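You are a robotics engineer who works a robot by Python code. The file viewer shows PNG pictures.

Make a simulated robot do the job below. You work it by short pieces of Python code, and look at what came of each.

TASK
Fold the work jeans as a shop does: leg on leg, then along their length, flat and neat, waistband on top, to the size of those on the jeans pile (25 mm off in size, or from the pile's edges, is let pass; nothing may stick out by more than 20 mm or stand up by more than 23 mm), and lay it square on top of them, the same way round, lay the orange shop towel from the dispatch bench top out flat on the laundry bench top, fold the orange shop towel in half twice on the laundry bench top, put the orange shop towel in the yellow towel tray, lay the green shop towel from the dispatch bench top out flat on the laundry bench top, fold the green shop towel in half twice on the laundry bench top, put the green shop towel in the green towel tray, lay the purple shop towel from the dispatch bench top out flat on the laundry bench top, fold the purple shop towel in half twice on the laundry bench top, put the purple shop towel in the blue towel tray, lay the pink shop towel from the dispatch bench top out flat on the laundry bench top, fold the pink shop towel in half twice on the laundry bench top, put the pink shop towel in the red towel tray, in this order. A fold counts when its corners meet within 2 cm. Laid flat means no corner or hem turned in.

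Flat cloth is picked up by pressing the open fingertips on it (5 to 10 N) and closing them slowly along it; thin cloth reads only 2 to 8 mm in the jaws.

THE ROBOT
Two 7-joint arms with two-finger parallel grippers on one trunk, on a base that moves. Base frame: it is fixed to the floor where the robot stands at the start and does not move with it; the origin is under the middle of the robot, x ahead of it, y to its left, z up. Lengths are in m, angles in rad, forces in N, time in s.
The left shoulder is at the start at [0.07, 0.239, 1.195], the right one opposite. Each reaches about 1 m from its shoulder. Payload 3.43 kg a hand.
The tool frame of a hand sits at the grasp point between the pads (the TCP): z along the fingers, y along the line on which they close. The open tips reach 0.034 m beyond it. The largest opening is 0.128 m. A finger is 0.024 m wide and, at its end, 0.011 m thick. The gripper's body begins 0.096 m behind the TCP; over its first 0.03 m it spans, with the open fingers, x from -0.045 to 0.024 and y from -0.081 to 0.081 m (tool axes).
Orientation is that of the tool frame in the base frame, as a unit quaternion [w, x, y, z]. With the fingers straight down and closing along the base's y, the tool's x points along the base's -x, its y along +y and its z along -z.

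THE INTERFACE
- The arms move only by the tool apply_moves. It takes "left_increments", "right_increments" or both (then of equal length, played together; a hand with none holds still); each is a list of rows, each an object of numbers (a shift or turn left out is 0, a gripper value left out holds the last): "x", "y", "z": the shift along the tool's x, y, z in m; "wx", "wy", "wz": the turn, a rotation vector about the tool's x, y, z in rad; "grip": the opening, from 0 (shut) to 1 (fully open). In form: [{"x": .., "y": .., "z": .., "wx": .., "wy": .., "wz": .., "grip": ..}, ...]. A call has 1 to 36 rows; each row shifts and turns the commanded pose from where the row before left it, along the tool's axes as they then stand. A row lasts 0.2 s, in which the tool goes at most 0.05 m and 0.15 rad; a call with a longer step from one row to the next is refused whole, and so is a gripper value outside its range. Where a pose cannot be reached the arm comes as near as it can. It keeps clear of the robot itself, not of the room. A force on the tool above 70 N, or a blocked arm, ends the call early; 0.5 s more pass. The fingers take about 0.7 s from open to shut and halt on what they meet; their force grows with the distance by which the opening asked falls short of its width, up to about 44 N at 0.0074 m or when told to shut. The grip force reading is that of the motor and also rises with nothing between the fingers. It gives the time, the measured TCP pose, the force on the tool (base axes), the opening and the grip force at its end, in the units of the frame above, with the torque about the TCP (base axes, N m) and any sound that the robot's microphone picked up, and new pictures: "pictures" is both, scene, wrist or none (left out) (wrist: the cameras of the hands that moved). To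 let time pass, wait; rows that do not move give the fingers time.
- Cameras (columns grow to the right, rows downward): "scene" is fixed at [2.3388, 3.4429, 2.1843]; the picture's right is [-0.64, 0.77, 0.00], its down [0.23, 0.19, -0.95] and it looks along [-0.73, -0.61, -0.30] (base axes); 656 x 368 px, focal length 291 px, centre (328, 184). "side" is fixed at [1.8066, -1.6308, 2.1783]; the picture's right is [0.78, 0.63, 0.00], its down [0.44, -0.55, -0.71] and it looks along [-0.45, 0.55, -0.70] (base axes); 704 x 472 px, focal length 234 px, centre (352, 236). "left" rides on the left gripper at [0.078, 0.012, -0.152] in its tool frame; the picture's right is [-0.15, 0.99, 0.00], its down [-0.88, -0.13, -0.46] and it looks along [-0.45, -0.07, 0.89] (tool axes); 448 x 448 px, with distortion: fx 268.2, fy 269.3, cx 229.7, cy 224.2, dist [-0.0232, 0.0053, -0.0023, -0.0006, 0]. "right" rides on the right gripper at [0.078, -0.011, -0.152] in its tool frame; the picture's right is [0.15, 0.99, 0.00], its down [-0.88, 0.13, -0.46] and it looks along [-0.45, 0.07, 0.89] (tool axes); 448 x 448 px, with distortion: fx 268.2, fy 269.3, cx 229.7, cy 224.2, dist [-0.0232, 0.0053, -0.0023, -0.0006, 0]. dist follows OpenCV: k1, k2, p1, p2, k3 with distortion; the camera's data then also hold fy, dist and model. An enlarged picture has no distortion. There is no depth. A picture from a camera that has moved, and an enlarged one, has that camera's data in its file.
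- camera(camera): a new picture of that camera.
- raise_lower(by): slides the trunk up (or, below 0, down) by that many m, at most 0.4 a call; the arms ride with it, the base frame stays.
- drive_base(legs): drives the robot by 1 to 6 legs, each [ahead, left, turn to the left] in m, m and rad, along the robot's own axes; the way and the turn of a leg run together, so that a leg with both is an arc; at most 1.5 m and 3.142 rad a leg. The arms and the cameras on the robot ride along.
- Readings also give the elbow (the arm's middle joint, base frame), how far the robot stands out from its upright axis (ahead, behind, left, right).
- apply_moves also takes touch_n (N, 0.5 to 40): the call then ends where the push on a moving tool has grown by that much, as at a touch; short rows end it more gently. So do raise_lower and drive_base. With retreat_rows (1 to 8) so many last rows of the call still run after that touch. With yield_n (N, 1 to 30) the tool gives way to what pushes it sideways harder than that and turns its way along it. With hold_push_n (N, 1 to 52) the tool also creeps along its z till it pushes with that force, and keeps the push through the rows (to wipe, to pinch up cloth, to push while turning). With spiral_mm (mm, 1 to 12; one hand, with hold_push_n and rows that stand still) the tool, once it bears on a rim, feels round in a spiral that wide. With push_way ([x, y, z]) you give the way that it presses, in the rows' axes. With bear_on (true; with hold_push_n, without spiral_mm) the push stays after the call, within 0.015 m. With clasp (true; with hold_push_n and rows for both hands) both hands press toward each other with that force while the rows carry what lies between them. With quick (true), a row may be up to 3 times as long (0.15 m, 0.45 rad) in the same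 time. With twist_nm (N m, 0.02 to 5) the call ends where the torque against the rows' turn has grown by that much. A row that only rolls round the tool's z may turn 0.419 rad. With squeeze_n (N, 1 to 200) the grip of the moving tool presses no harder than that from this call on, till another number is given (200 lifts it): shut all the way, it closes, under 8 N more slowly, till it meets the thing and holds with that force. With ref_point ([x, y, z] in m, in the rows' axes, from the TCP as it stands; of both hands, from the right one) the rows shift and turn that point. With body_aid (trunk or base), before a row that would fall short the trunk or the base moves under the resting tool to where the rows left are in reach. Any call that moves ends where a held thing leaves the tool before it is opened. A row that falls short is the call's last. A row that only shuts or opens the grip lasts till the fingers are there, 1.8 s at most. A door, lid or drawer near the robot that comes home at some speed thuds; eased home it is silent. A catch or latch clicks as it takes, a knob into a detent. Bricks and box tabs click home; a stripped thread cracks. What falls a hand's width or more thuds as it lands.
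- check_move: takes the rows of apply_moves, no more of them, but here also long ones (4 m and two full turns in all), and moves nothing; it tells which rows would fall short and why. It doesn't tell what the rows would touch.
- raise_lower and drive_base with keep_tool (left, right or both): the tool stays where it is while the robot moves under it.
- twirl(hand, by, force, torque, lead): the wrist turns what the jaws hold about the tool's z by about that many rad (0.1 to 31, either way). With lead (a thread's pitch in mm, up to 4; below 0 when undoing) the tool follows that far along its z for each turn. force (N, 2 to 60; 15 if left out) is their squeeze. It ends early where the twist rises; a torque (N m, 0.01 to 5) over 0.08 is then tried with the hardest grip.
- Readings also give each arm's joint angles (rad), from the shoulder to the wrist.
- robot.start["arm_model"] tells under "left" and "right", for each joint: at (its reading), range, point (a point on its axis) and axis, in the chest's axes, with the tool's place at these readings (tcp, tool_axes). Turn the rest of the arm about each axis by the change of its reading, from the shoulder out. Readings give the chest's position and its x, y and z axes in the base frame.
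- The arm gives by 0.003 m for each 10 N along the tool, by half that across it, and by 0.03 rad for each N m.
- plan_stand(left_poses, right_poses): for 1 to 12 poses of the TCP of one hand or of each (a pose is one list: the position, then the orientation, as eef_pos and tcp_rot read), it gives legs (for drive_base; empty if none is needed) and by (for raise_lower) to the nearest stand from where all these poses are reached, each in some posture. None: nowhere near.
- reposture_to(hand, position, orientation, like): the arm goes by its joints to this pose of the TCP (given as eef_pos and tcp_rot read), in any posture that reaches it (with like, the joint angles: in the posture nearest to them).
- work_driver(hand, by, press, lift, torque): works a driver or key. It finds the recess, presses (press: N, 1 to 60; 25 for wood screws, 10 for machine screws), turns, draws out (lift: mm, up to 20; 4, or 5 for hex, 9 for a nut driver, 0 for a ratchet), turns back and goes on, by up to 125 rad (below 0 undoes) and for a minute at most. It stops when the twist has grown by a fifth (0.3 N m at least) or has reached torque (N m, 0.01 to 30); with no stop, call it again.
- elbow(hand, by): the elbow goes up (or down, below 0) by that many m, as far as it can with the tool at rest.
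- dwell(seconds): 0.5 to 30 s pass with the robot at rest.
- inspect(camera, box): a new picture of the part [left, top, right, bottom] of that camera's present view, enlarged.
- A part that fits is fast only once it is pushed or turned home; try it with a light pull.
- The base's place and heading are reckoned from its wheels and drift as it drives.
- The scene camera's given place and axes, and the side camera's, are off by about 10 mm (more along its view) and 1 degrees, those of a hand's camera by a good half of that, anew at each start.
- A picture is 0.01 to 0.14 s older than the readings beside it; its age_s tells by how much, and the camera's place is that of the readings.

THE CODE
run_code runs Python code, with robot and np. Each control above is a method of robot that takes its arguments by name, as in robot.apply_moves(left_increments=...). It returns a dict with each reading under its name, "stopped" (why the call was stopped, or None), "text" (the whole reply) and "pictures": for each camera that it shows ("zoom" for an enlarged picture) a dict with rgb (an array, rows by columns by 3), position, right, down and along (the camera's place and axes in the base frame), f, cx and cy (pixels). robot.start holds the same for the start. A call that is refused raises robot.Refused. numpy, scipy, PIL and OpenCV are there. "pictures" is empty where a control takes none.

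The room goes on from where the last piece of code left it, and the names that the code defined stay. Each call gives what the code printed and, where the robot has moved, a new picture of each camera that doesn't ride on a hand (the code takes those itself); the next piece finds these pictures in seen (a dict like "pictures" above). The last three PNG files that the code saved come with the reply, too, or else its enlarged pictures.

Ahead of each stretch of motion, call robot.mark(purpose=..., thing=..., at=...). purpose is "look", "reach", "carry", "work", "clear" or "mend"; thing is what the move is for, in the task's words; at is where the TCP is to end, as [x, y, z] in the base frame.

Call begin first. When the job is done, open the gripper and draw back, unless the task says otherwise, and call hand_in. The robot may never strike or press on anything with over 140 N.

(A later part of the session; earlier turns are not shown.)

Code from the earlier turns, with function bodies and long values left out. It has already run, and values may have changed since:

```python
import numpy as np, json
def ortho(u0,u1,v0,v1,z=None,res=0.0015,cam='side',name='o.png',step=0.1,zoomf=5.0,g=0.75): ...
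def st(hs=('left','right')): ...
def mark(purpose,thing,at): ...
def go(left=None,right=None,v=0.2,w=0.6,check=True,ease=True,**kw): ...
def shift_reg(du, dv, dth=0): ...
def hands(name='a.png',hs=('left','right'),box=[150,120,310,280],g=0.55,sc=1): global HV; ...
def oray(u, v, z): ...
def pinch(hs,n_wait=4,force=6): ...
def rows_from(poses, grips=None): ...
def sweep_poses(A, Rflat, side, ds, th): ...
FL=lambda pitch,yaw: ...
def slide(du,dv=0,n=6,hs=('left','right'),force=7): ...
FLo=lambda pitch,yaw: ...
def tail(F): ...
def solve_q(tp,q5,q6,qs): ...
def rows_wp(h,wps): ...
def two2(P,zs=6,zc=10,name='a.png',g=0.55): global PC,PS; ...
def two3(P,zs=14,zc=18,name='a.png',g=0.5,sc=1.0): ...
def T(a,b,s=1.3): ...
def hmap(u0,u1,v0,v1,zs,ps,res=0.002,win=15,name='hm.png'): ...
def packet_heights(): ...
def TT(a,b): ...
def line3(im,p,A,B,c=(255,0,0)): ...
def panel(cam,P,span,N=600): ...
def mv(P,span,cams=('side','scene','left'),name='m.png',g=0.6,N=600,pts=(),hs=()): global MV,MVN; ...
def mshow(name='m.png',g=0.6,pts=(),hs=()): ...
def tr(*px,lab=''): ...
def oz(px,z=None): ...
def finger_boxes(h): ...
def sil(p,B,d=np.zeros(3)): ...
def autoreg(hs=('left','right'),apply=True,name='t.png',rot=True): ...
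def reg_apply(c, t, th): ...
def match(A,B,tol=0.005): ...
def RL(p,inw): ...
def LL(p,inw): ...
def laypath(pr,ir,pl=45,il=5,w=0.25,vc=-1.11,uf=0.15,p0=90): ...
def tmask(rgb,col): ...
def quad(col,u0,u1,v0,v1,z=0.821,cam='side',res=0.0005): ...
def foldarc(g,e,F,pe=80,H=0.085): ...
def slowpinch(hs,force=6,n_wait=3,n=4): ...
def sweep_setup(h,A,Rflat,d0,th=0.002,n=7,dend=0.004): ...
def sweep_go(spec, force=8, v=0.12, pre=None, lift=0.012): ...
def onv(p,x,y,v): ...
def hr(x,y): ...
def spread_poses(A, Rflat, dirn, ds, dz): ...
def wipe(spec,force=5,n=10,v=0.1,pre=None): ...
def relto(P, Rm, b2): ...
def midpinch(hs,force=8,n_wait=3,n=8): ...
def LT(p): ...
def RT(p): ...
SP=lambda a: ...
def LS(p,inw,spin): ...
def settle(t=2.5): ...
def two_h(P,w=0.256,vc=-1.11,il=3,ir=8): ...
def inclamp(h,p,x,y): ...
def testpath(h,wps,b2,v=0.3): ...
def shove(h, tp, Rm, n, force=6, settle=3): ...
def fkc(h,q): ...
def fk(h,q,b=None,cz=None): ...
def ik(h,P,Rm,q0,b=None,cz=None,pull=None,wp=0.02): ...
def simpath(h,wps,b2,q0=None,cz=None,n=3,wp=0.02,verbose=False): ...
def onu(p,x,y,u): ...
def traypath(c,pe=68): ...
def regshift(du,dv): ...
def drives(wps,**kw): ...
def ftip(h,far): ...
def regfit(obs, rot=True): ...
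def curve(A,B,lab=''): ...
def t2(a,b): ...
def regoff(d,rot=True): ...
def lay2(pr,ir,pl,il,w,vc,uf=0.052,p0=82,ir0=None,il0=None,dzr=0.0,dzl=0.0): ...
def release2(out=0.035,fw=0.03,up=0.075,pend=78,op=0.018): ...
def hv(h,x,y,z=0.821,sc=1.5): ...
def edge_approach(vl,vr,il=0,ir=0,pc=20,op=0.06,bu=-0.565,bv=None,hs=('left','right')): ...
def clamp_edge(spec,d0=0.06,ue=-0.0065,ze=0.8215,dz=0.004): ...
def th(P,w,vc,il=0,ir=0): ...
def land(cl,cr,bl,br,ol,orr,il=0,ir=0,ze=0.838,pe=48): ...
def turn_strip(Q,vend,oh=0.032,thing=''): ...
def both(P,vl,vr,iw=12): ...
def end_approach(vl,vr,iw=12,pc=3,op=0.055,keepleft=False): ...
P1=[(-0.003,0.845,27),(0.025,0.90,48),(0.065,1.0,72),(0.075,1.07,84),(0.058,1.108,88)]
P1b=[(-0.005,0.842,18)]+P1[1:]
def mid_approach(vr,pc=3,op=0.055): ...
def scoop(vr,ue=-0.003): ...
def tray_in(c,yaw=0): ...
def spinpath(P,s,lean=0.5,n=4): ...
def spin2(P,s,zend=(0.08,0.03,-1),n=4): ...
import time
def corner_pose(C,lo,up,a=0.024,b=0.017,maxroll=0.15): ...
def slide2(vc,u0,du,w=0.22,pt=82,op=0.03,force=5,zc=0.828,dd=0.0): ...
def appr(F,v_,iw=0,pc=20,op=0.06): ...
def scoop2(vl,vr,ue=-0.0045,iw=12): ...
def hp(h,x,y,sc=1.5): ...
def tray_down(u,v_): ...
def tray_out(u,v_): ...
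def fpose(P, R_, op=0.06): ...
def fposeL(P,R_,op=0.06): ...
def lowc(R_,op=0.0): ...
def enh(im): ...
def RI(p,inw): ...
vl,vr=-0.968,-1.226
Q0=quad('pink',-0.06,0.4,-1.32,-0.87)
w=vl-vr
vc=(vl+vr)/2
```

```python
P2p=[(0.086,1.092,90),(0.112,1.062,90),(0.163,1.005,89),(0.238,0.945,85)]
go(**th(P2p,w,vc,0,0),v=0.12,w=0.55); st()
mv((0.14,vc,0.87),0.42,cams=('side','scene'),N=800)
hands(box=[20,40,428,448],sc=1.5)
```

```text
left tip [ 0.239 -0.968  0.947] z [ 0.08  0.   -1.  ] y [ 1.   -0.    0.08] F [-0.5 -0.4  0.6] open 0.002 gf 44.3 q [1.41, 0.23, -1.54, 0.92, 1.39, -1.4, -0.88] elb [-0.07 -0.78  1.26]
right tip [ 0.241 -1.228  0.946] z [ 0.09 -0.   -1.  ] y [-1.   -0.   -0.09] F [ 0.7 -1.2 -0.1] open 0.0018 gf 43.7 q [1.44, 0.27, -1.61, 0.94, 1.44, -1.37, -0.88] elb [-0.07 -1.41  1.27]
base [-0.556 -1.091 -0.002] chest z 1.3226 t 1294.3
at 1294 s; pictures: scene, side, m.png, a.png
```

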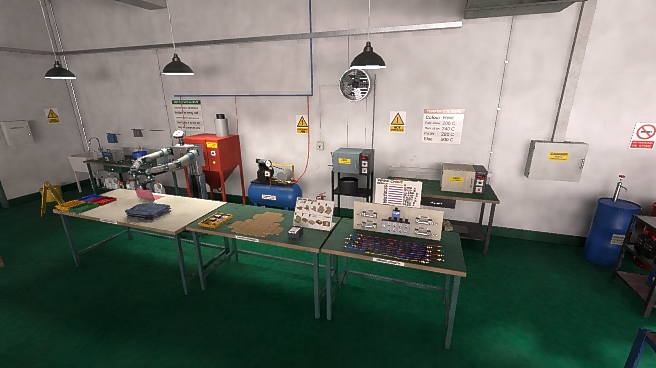

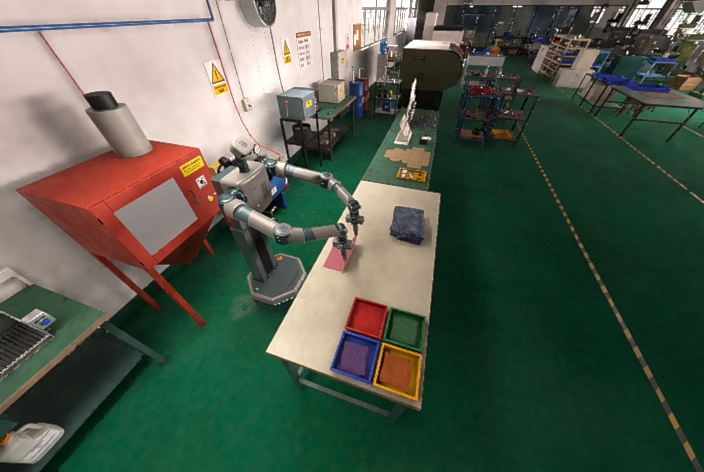

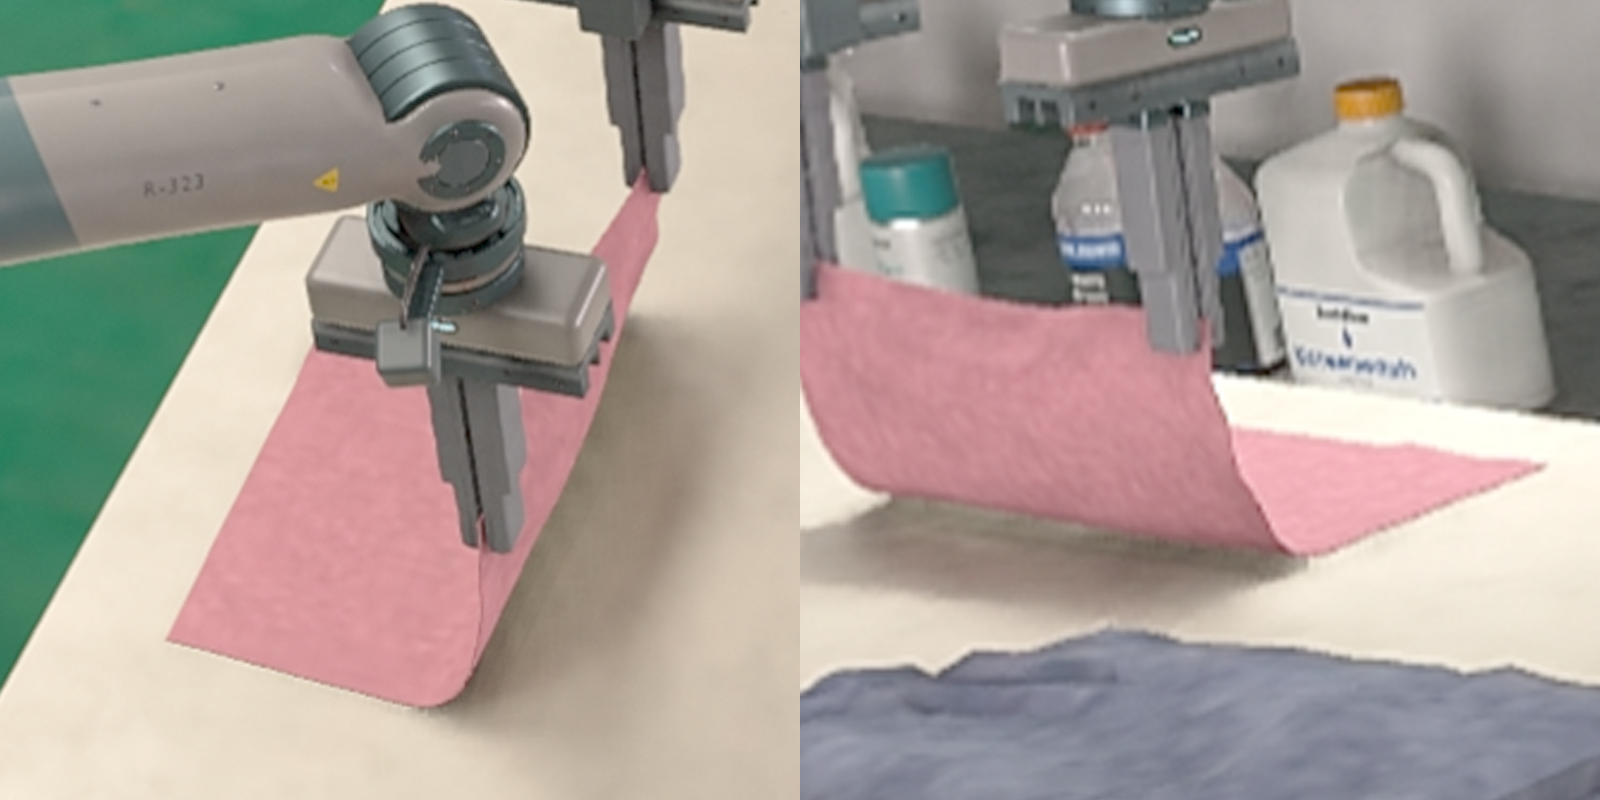

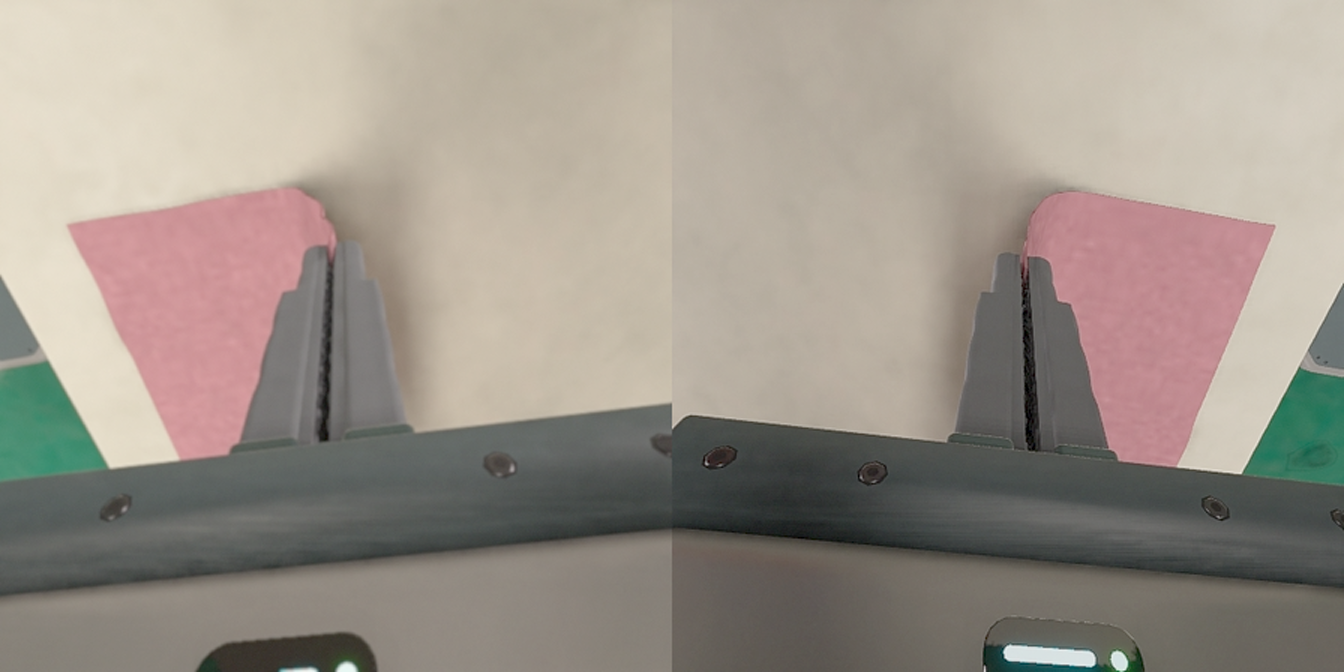

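```python
cl=hv('left',67,224); cr=hv('right',1275,225); print(np.round(cl,4),np.round(cr,4), np.round(oz((166,640)),4), np.round(oz((1548,464)),4))
print(np.round(hv('left',250,193),4),np.round(hv('right',1100,196),4))
```

```text
[ 0.0654 -0.9537  0.821 ] [ 0.0697 -1.2462  0.821 ] [ 0.0661 -1.2471  0.821 ] [ 0.0605 -0.9572  0.821 ]
[ 0.1934 -0.9536  0.821 ] [ 0.1958 -1.2453  0.821 ]
at 1294 s; pictures: none, as the robot has not moved
```

```python
cl=np.array([0.064,-0.954]); cr=np.array([0.068,-1.246])
land(cl,cr,0.019,0.023,0.017,0.017,0,0)
hands(box=[120,110,340,330],sc=1.5)
mv((0.12,vc,0.83),0.40,cams=('side','scene'),N=800)
```

```text
left tip [ 0.084 -0.972  0.837] z [ 0.67  0.   -0.74] y [0.74 0.   0.67] F [ 0.1 -1.1  0.5] open 0.002 gf 44.5 q [1.1, 0.55, -1.78, 1.93, 0.25, -1.33, 0.13] elb [-0.15 -0.66  1.14]
right tip [ 0.093 -1.229  0.839] z [ 0.67  0.   -0.74] y [-0.74  0.01 -0.67] F [ 0.9  0.5 -0.2] open 0.0018 gf 43.7 q [1.14, 0.59, -1.83, 1.93, 0.26, -1.28, 0.15] elb [-0.15 -1.54  1.16]
base [-0.556 -1.091 -0.002] chest z 1.3239 t 1297.3
at 1297 s; pictures: scene, side, a.png, m.png
```

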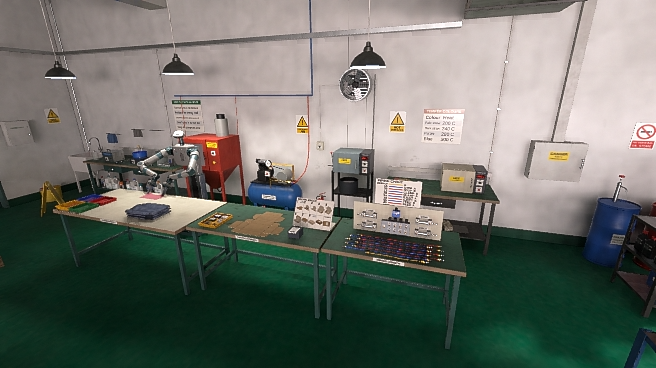

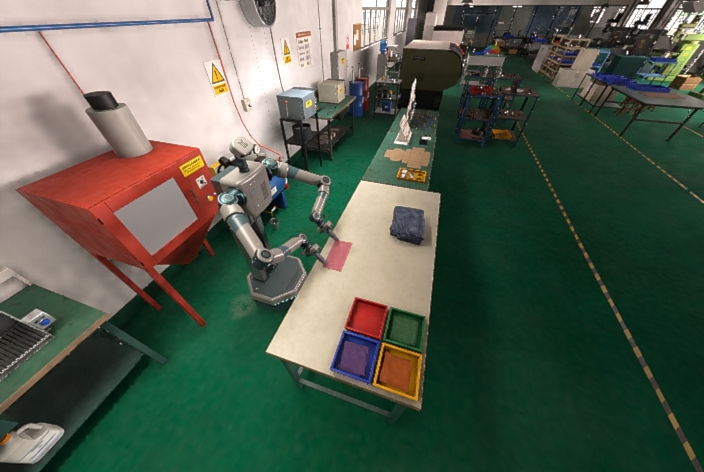

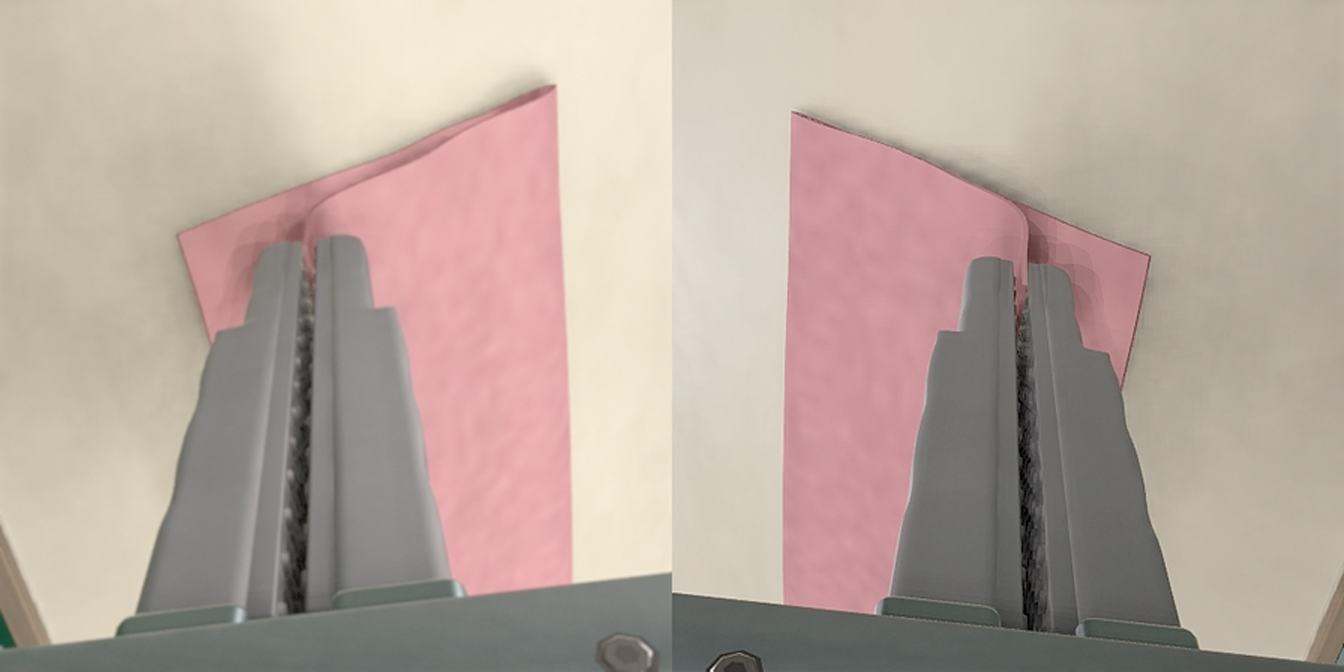

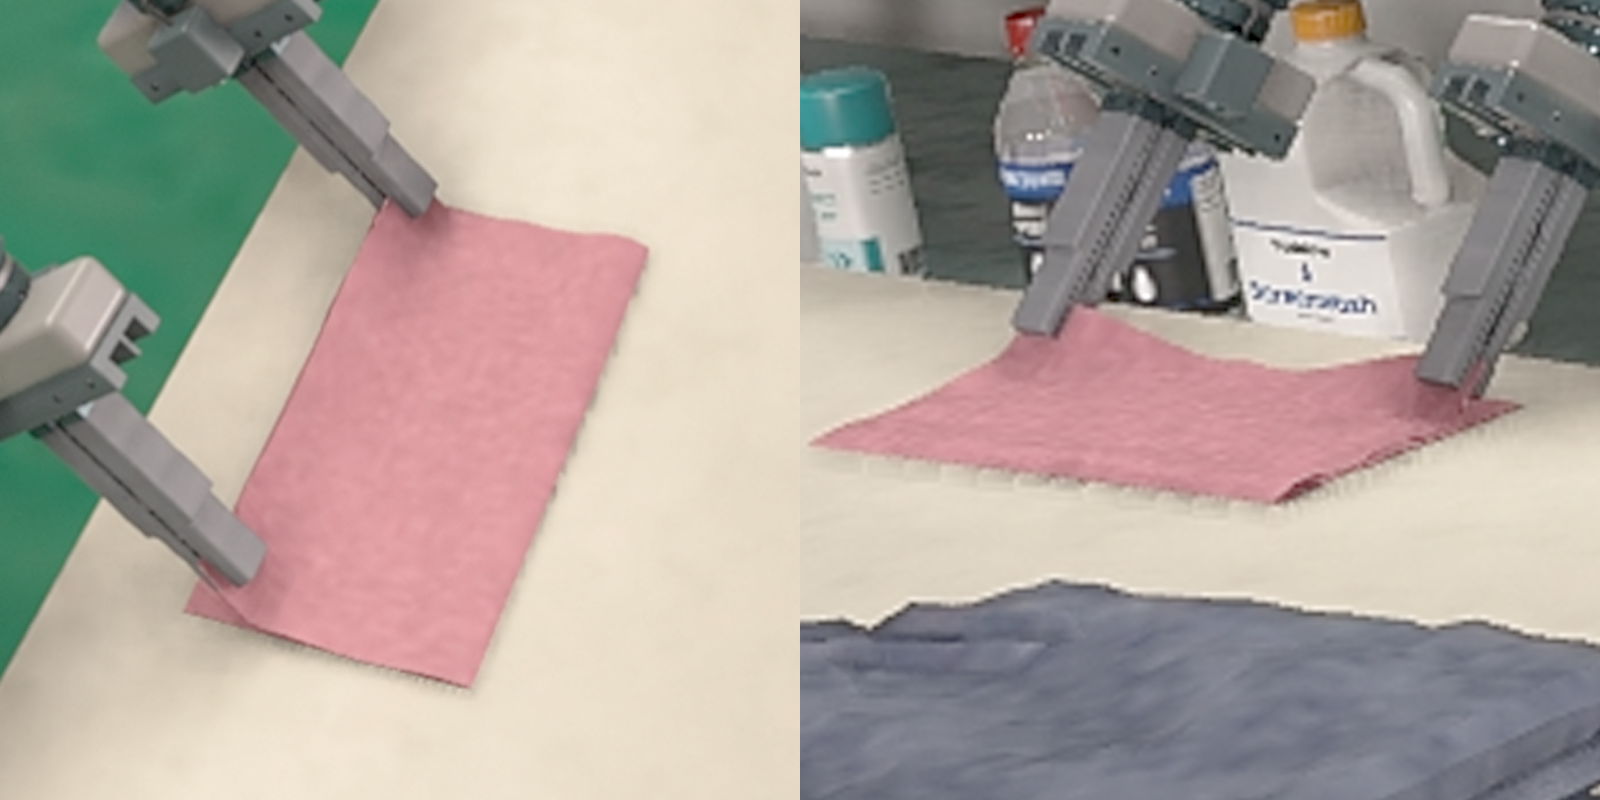

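```python
a=hv('left',178,236); b_=hv('right',1151,256); c=hv('left',556,85,z=0.823); d=hv('right',792,111,z=0.823)
print(np.round([a,b_,c,d],4), c[0]-a[0], d[0]-b_[0])
if abs(c[0]-a[0]-0.146)<0.006 and abs(d[0]-b_[0]-0.146)<0.006:
    mark('clear','pink shop towel',(0.12,vc,0.913))
    release2(); st()
    Q=quad('pink',0.0,0.3,-1.32,-0.87); print(Q)
    hands(box=[100,60,360,320],sc=1.5)
    mv((0.14,vc,0.83),0.36,cams=('side','scene'),N=800)
```

```text
[[ 0.0623 -0.9545  0.821 ]
 [ 0.0669 -1.247   0.821 ]
 [ 0.2073 -0.9512  0.823 ]
 [ 0.2094 -1.248   0.823 ]] 0.14500847071846132 0.14246935862426496
left tip [ 0.116 -0.956  0.912] z [ 0.21 -0.   -0.98] y [0.98 0.   0.21] F [ 0.7  0.3 -0.1] open 0.0299 gf 0.0 q [1.38, 0.52, -1.68, 1.65, 1.19, -1.3, -0.36] elb [-0.11 -0.67  1.25]
right tip [ 0.122 -1.245  0.914] z [ 0.21 -0.   -0.98] y [-0.98 -0.   -0.21] F [0.2 0.1 0.2] open 0.0303 gf 0.0 q [1.43, 0.55, -1.74, 1.65, 1.23, -1.25, -0.4] elb [-0.11 -1.53  1.27]
base [-0.556 -1.091 -0.002] chest z 1.3226 t 1300.1
{'FL': array([ 0.20208333, -0.95141667]), 'FR': array([ 0.2105    , -1.24741667]), 'NR': array([ 0.065     , -1.24616667]), 'NL': array([ 0.05991667, -0.95533333])}
at 1300 s; pictures: scene, side, a.png, m.png
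```

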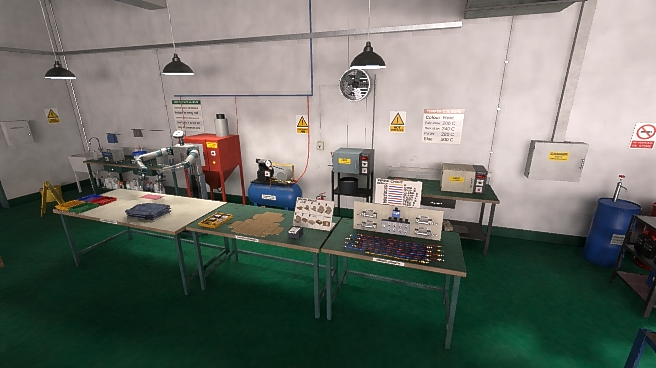

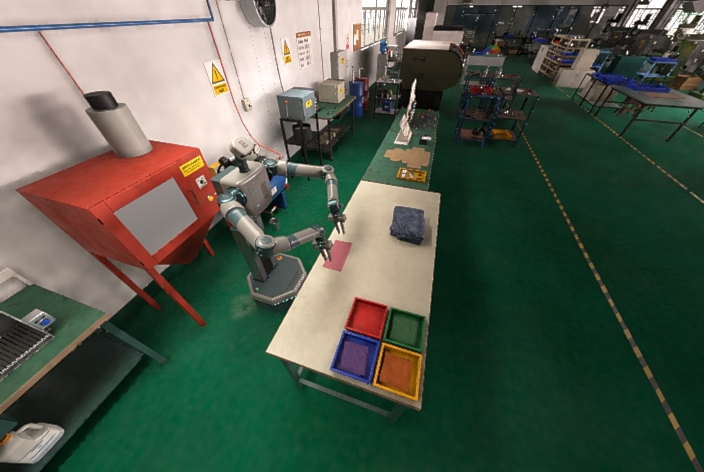

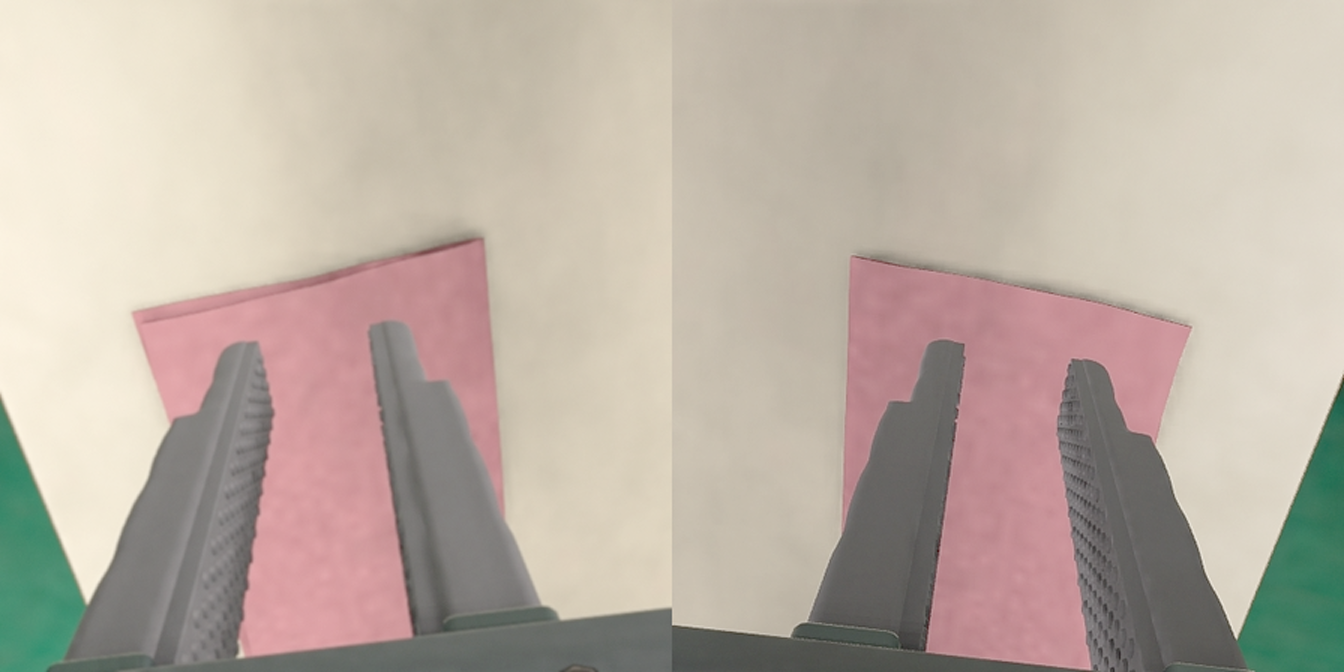

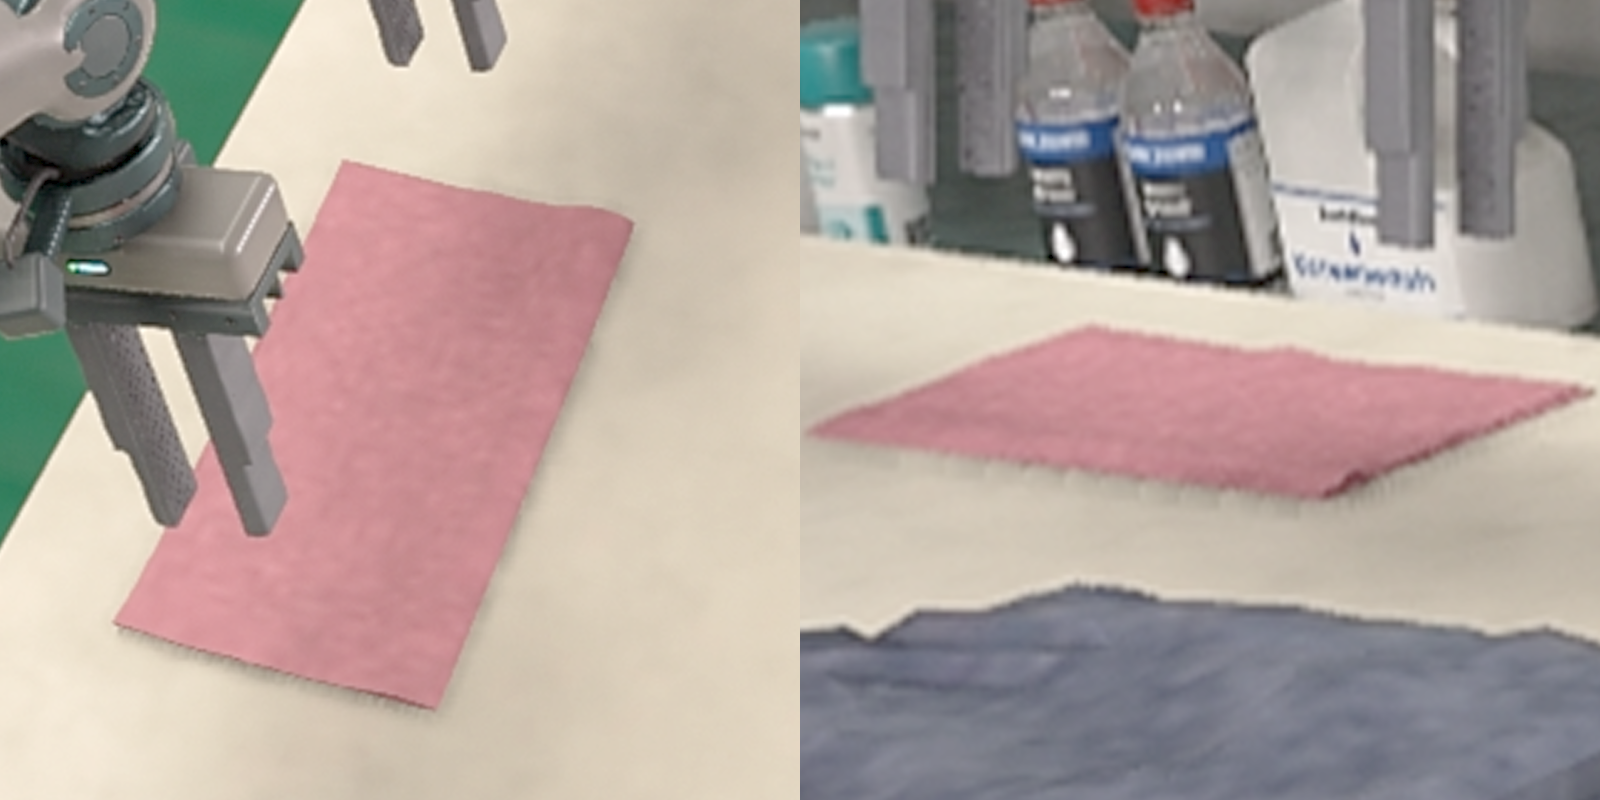

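```python
Q['FL']=np.array([0.205,-0.9514])
vc=-1.09
turn_strip(Q,vc,oh=0.024,thing='pink shop towel')
print(quad('pink',-0.06,0.35,-1.25,-0.93))
ortho(-0.08,0.34,-1.30,-0.88,res=0.0006,step=0.05)
hands(box=[20,40,428,448],sc=1.5)
```

```text
centre [ 0.135 -1.1  ] yaw 1.0 len 0.293
right tip [ 0.123 -1.089  0.821] z [ 0.  0. -1.] y [-1.   -0.01 -0.  ] F [0.4 0.8 6.9] open 0.11 gf 0.2 q [1.27, 0.12, -1.69, 1.09, 1.36, -1.3, -0.56] elb [-0.08 -1.35  1.19]
base [-0.556 -1.091 -0.002] chest z 1.3226 t 1308.6
{'FL': array([ 0.26791667, -1.01716667]), 'FR': array([ 0.26966667, -1.159     ]), 'NR': array([-0.016     , -1.17416667]), 'NL': array([-0.01441667, -1.02466667])}
at 1309 s; pictures: scene, side, o.png, a.png
```

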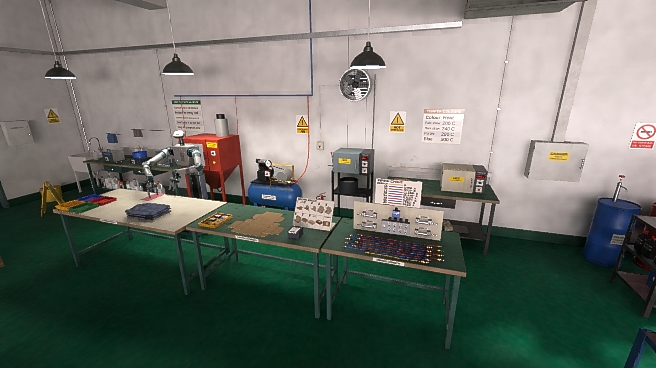

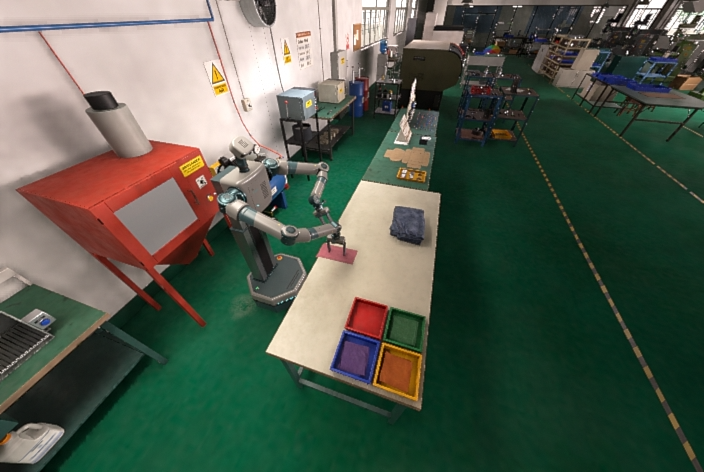

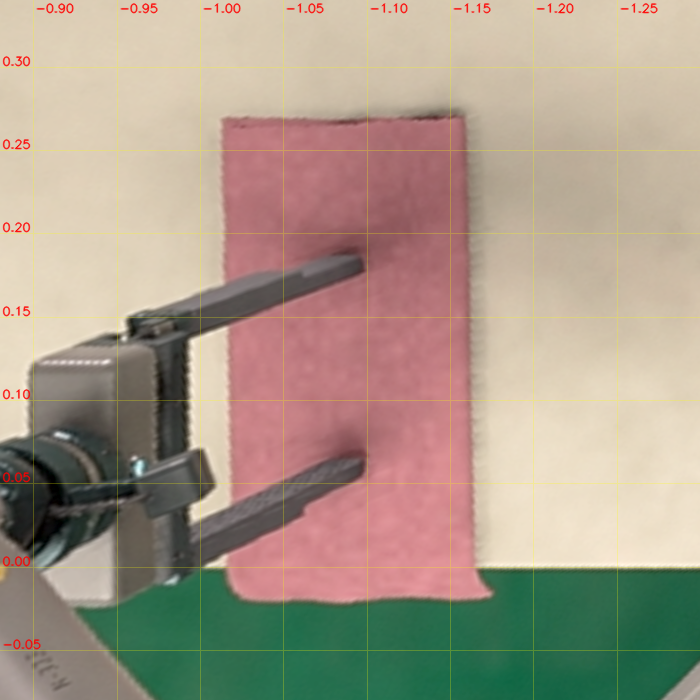

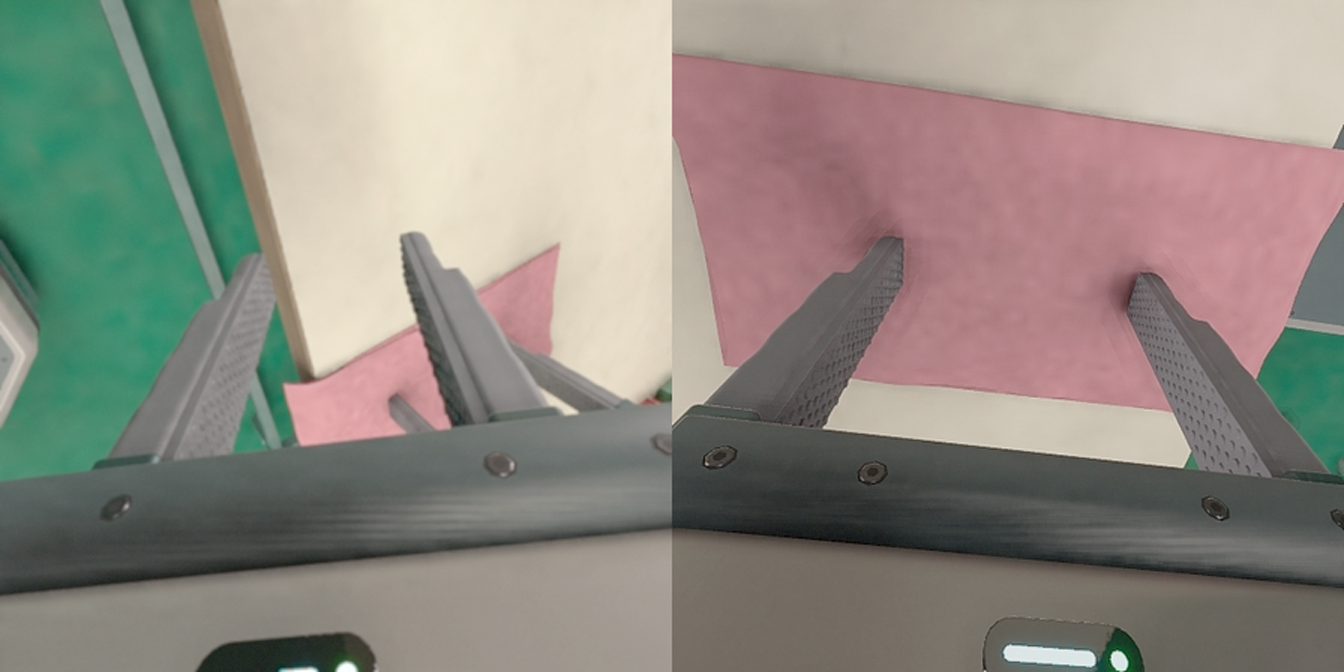

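```python
vl,vr=-1.035,-1.146
mark('reach','pink shop towel',(-0.005,vc,0.826))
end_approach(vl,vr)
hands(box=[110,110,350,350],sc=1.5)
print(quad('pink',-0.06,0.35,-1.25,-0.93))
mv((0.0,vc,0.82),0.22,cams=('side','scene'),N=700)
```

```text
left tip [-0.014 -1.034  0.82 ] z [ 0.98 -0.21 -0.05] y [0.05 0.   1.  ] F [ 0.5 -0.6 -0.2] open 0.0549 gf 0.1 q [0.71, 0.44, -2.02, 1.74, -1.01, -1.53, 0.48] elb [-0.24 -0.69  1.01]
right tip [-0.014 -1.145  0.819] z [ 0.98  0.21 -0.05] y [-0.05  0.   -1.  ] F [ 0.6 -0.9 -0.2] open 0.0548 gf 0.0 q [0.74, 0.43, -2.08, 1.74, -0.98, -1.59, 0.5] elb [-0.23 -1.48  1.02]
base [-0.556 -1.091 -0.002] chest z 1.3241 t 1313.2
{'FL': array([ 0.268  , -1.01725]), 'FR': array([ 0.26908333, -1.15958333]), 'NR': array([-0.01783333, -1.175     ]), 'NL': array([-0.01341667, -1.0245    ])}
at 1313 s; pictures: scene, side, a.png, m.png
```

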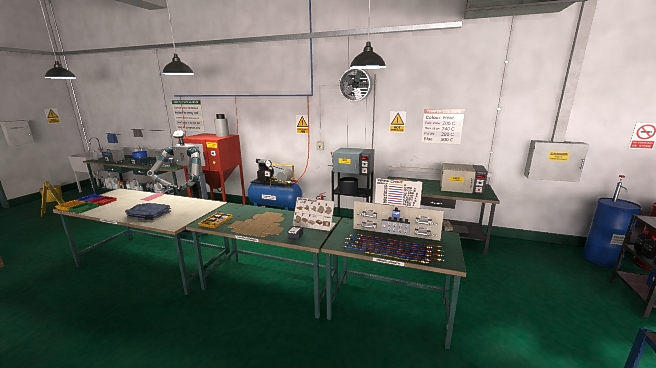

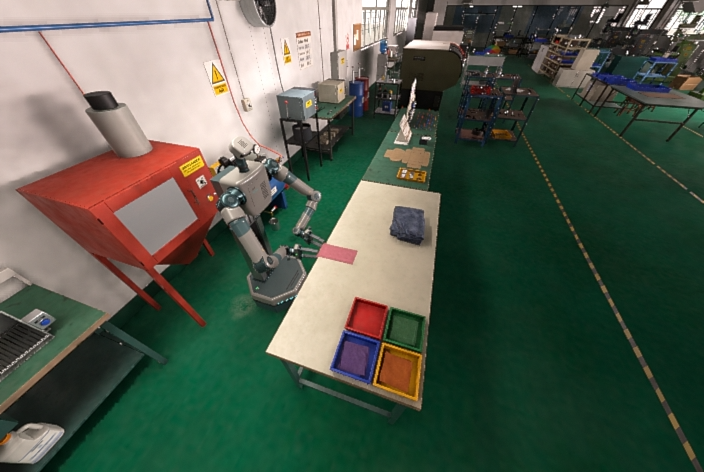

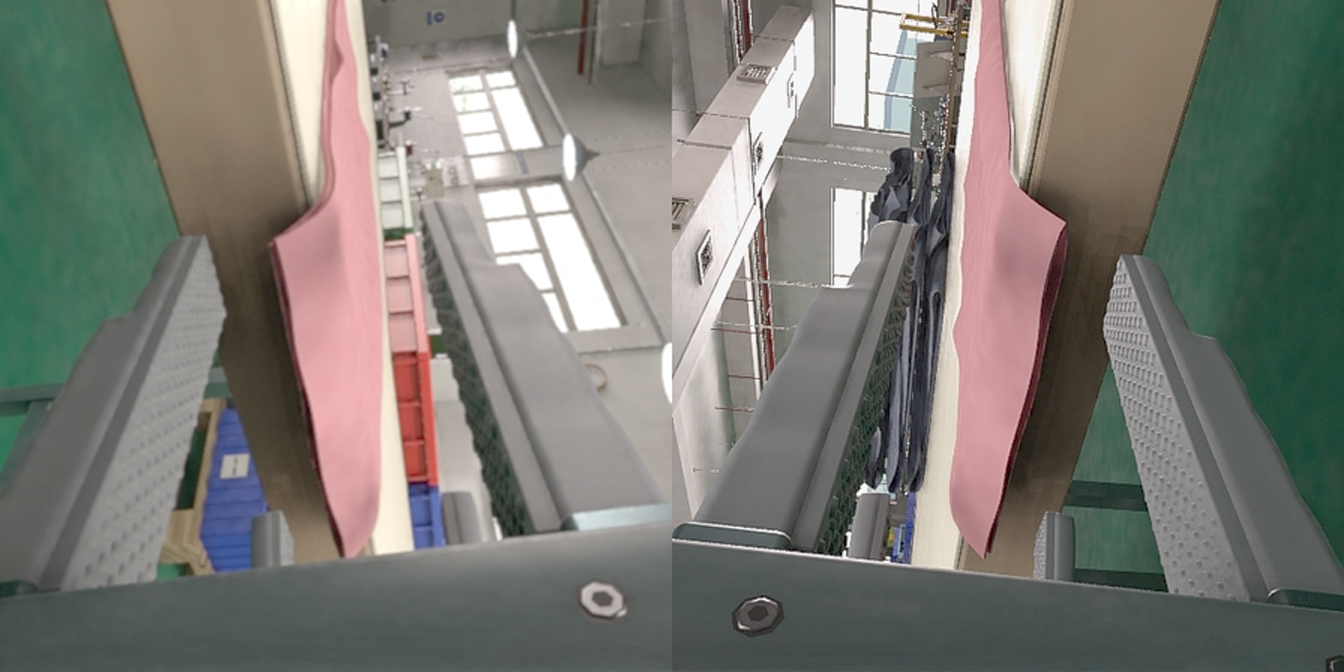

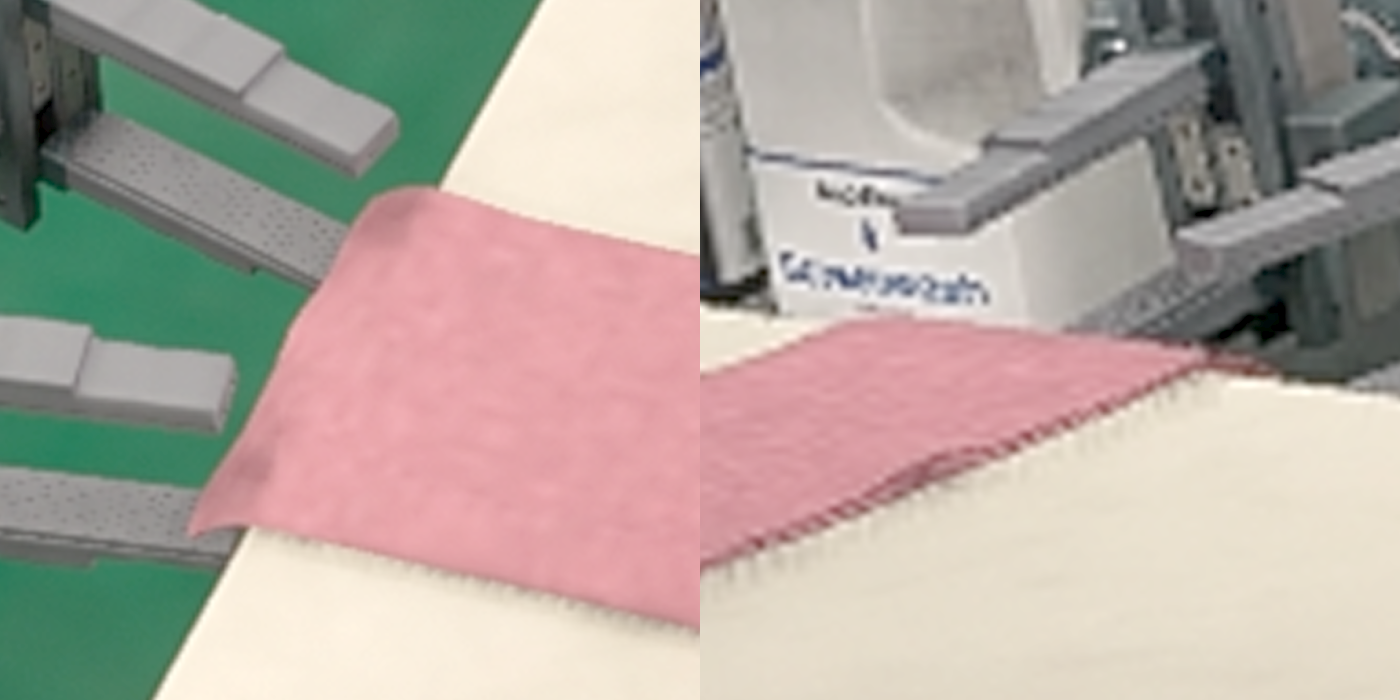

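```python
scoop2(vl,vr)
hands(box=[150,120,310,280],sc=1.5)
Q1=quad('pink',-0.06,0.35,-1.25,-0.93); print(Q1)
mv((0.0,vc,0.82),0.22,cams=('side','scene'),N=700)
```

```text
left tip [-0.006 -1.035  0.826] z [ 0.98 -0.21  0.  ] y [-0. -0.  1.] F [-1.1  0.8 -0.8] open 0.0027 gf 43.6 q [0.7, 0.43, -2.01, 1.7, -1.06, -1.54, 0.48] elb [-0.24 -0.7   1.01]
right tip [-0.006 -1.148  0.824] z [ 0.98  0.21 -0.  ] y [-0.  0. -1.] F [-0.3 -0.3  0.2] open 0.0027 gf 43.6 q [0.75, 0.42, -2.09, 1.71, -1.01, -1.6, 0.52] elb [-0.23 -1.48  1.02]
base [-0.556 -1.091 -0.002] chest z 1.3245 t 1315.6
{'FL': array([ 0.26758333, -1.01716667]), 'FR': array([ 0.26866667, -1.16016667]), 'NR': array([-0.02725, -1.16475]), 'NL': array([-0.03066667, -1.03425   ])}
at 1316 s; pictures: scene, side, a.png, m.png
```

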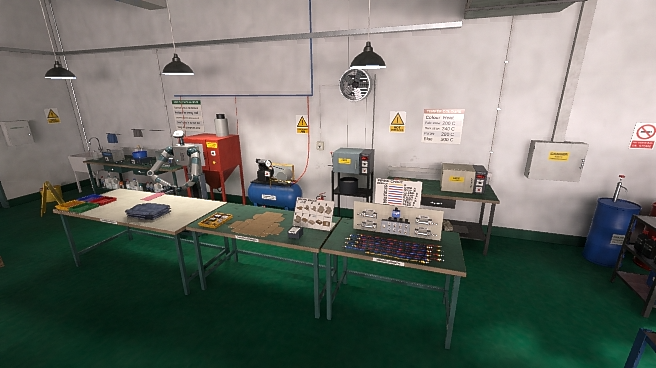

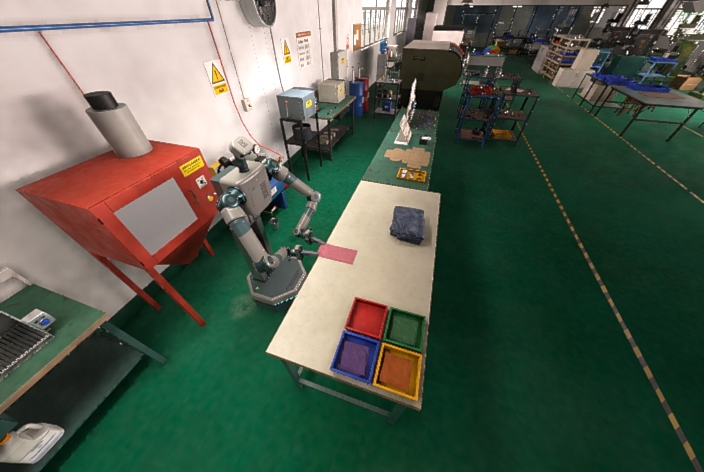

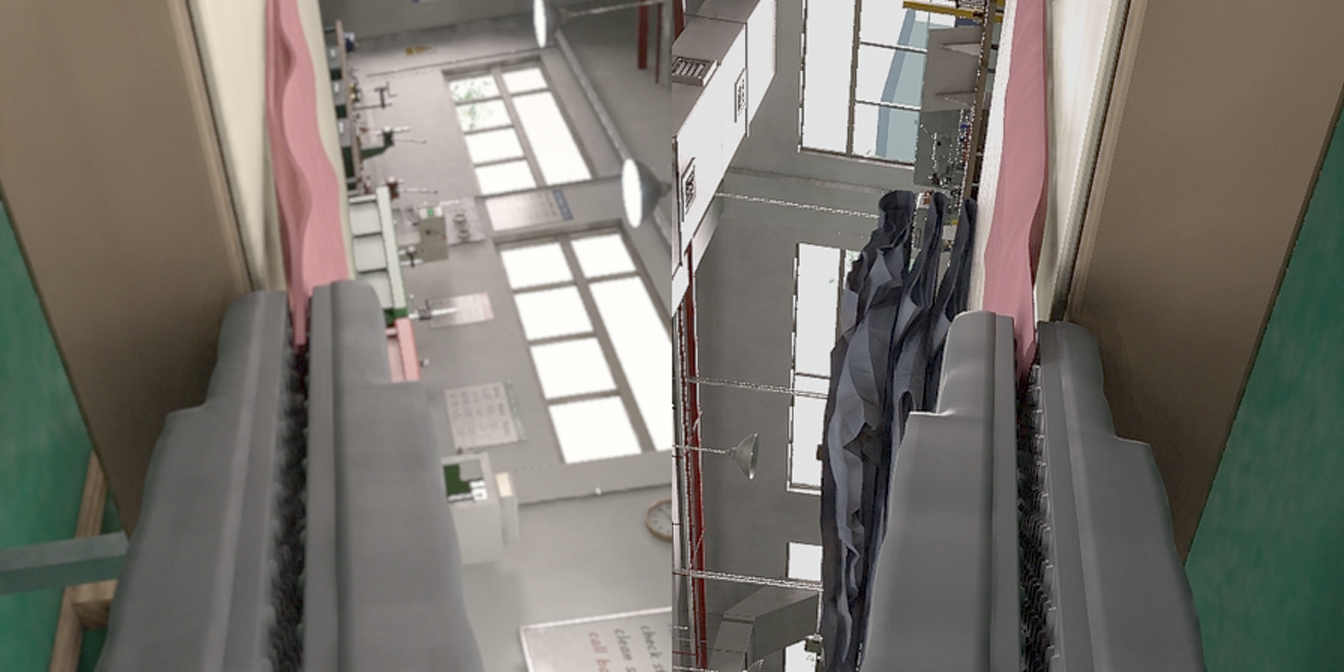

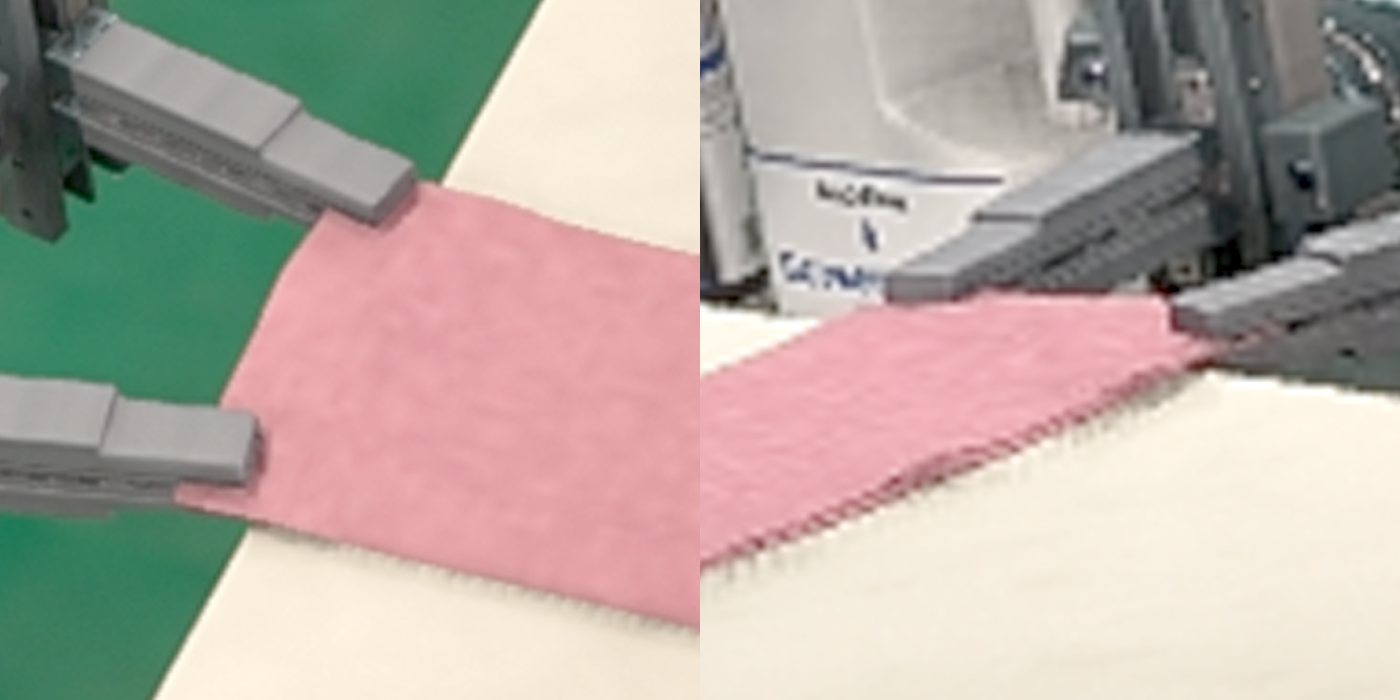

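```python
w=vl-vr+0.001; vc=(vl+vr)/2-0.0005
mark('work','pink shop towel',(0.07,vc,0.838))
go(**th(P1b,w,vc,12,12),v=0.13,w=0.55); time.sleep(2.0); st()
mv((0.06,vc,0.93),0.34,cams=('side','scene'),N=800)
hands(box=[120,60,340,280],sc=1.5)
```

```text
left tip [ 0.059 -1.035  1.107] z [ 0.04 -0.21 -0.98] y [1.   0.   0.04] F [ 0.1 -0.2  0.4] open 0.0027 gf 43.9 q [1.58, 0.5, -1.46, 1.74, 1.62, -1.48, -0.33] elb [-0.09 -0.67  1.33]
right tip [ 0.058 -1.147  1.111] z [ 0.03  0.21 -0.98] y [-1.   -0.   -0.03] F [-0.  -0.5 -0.5] open 0.0027 gf 44.2 q [1.66, 0.52, -1.56, 1.75, 1.68, -1.4, -0.34] elb [-0.1  -1.51  1.36]
base [-0.556 -1.091 -0.002] chest z 1.3275 t 1320.0
at 1321 s; pictures: scene, side, m.png, a.png
```

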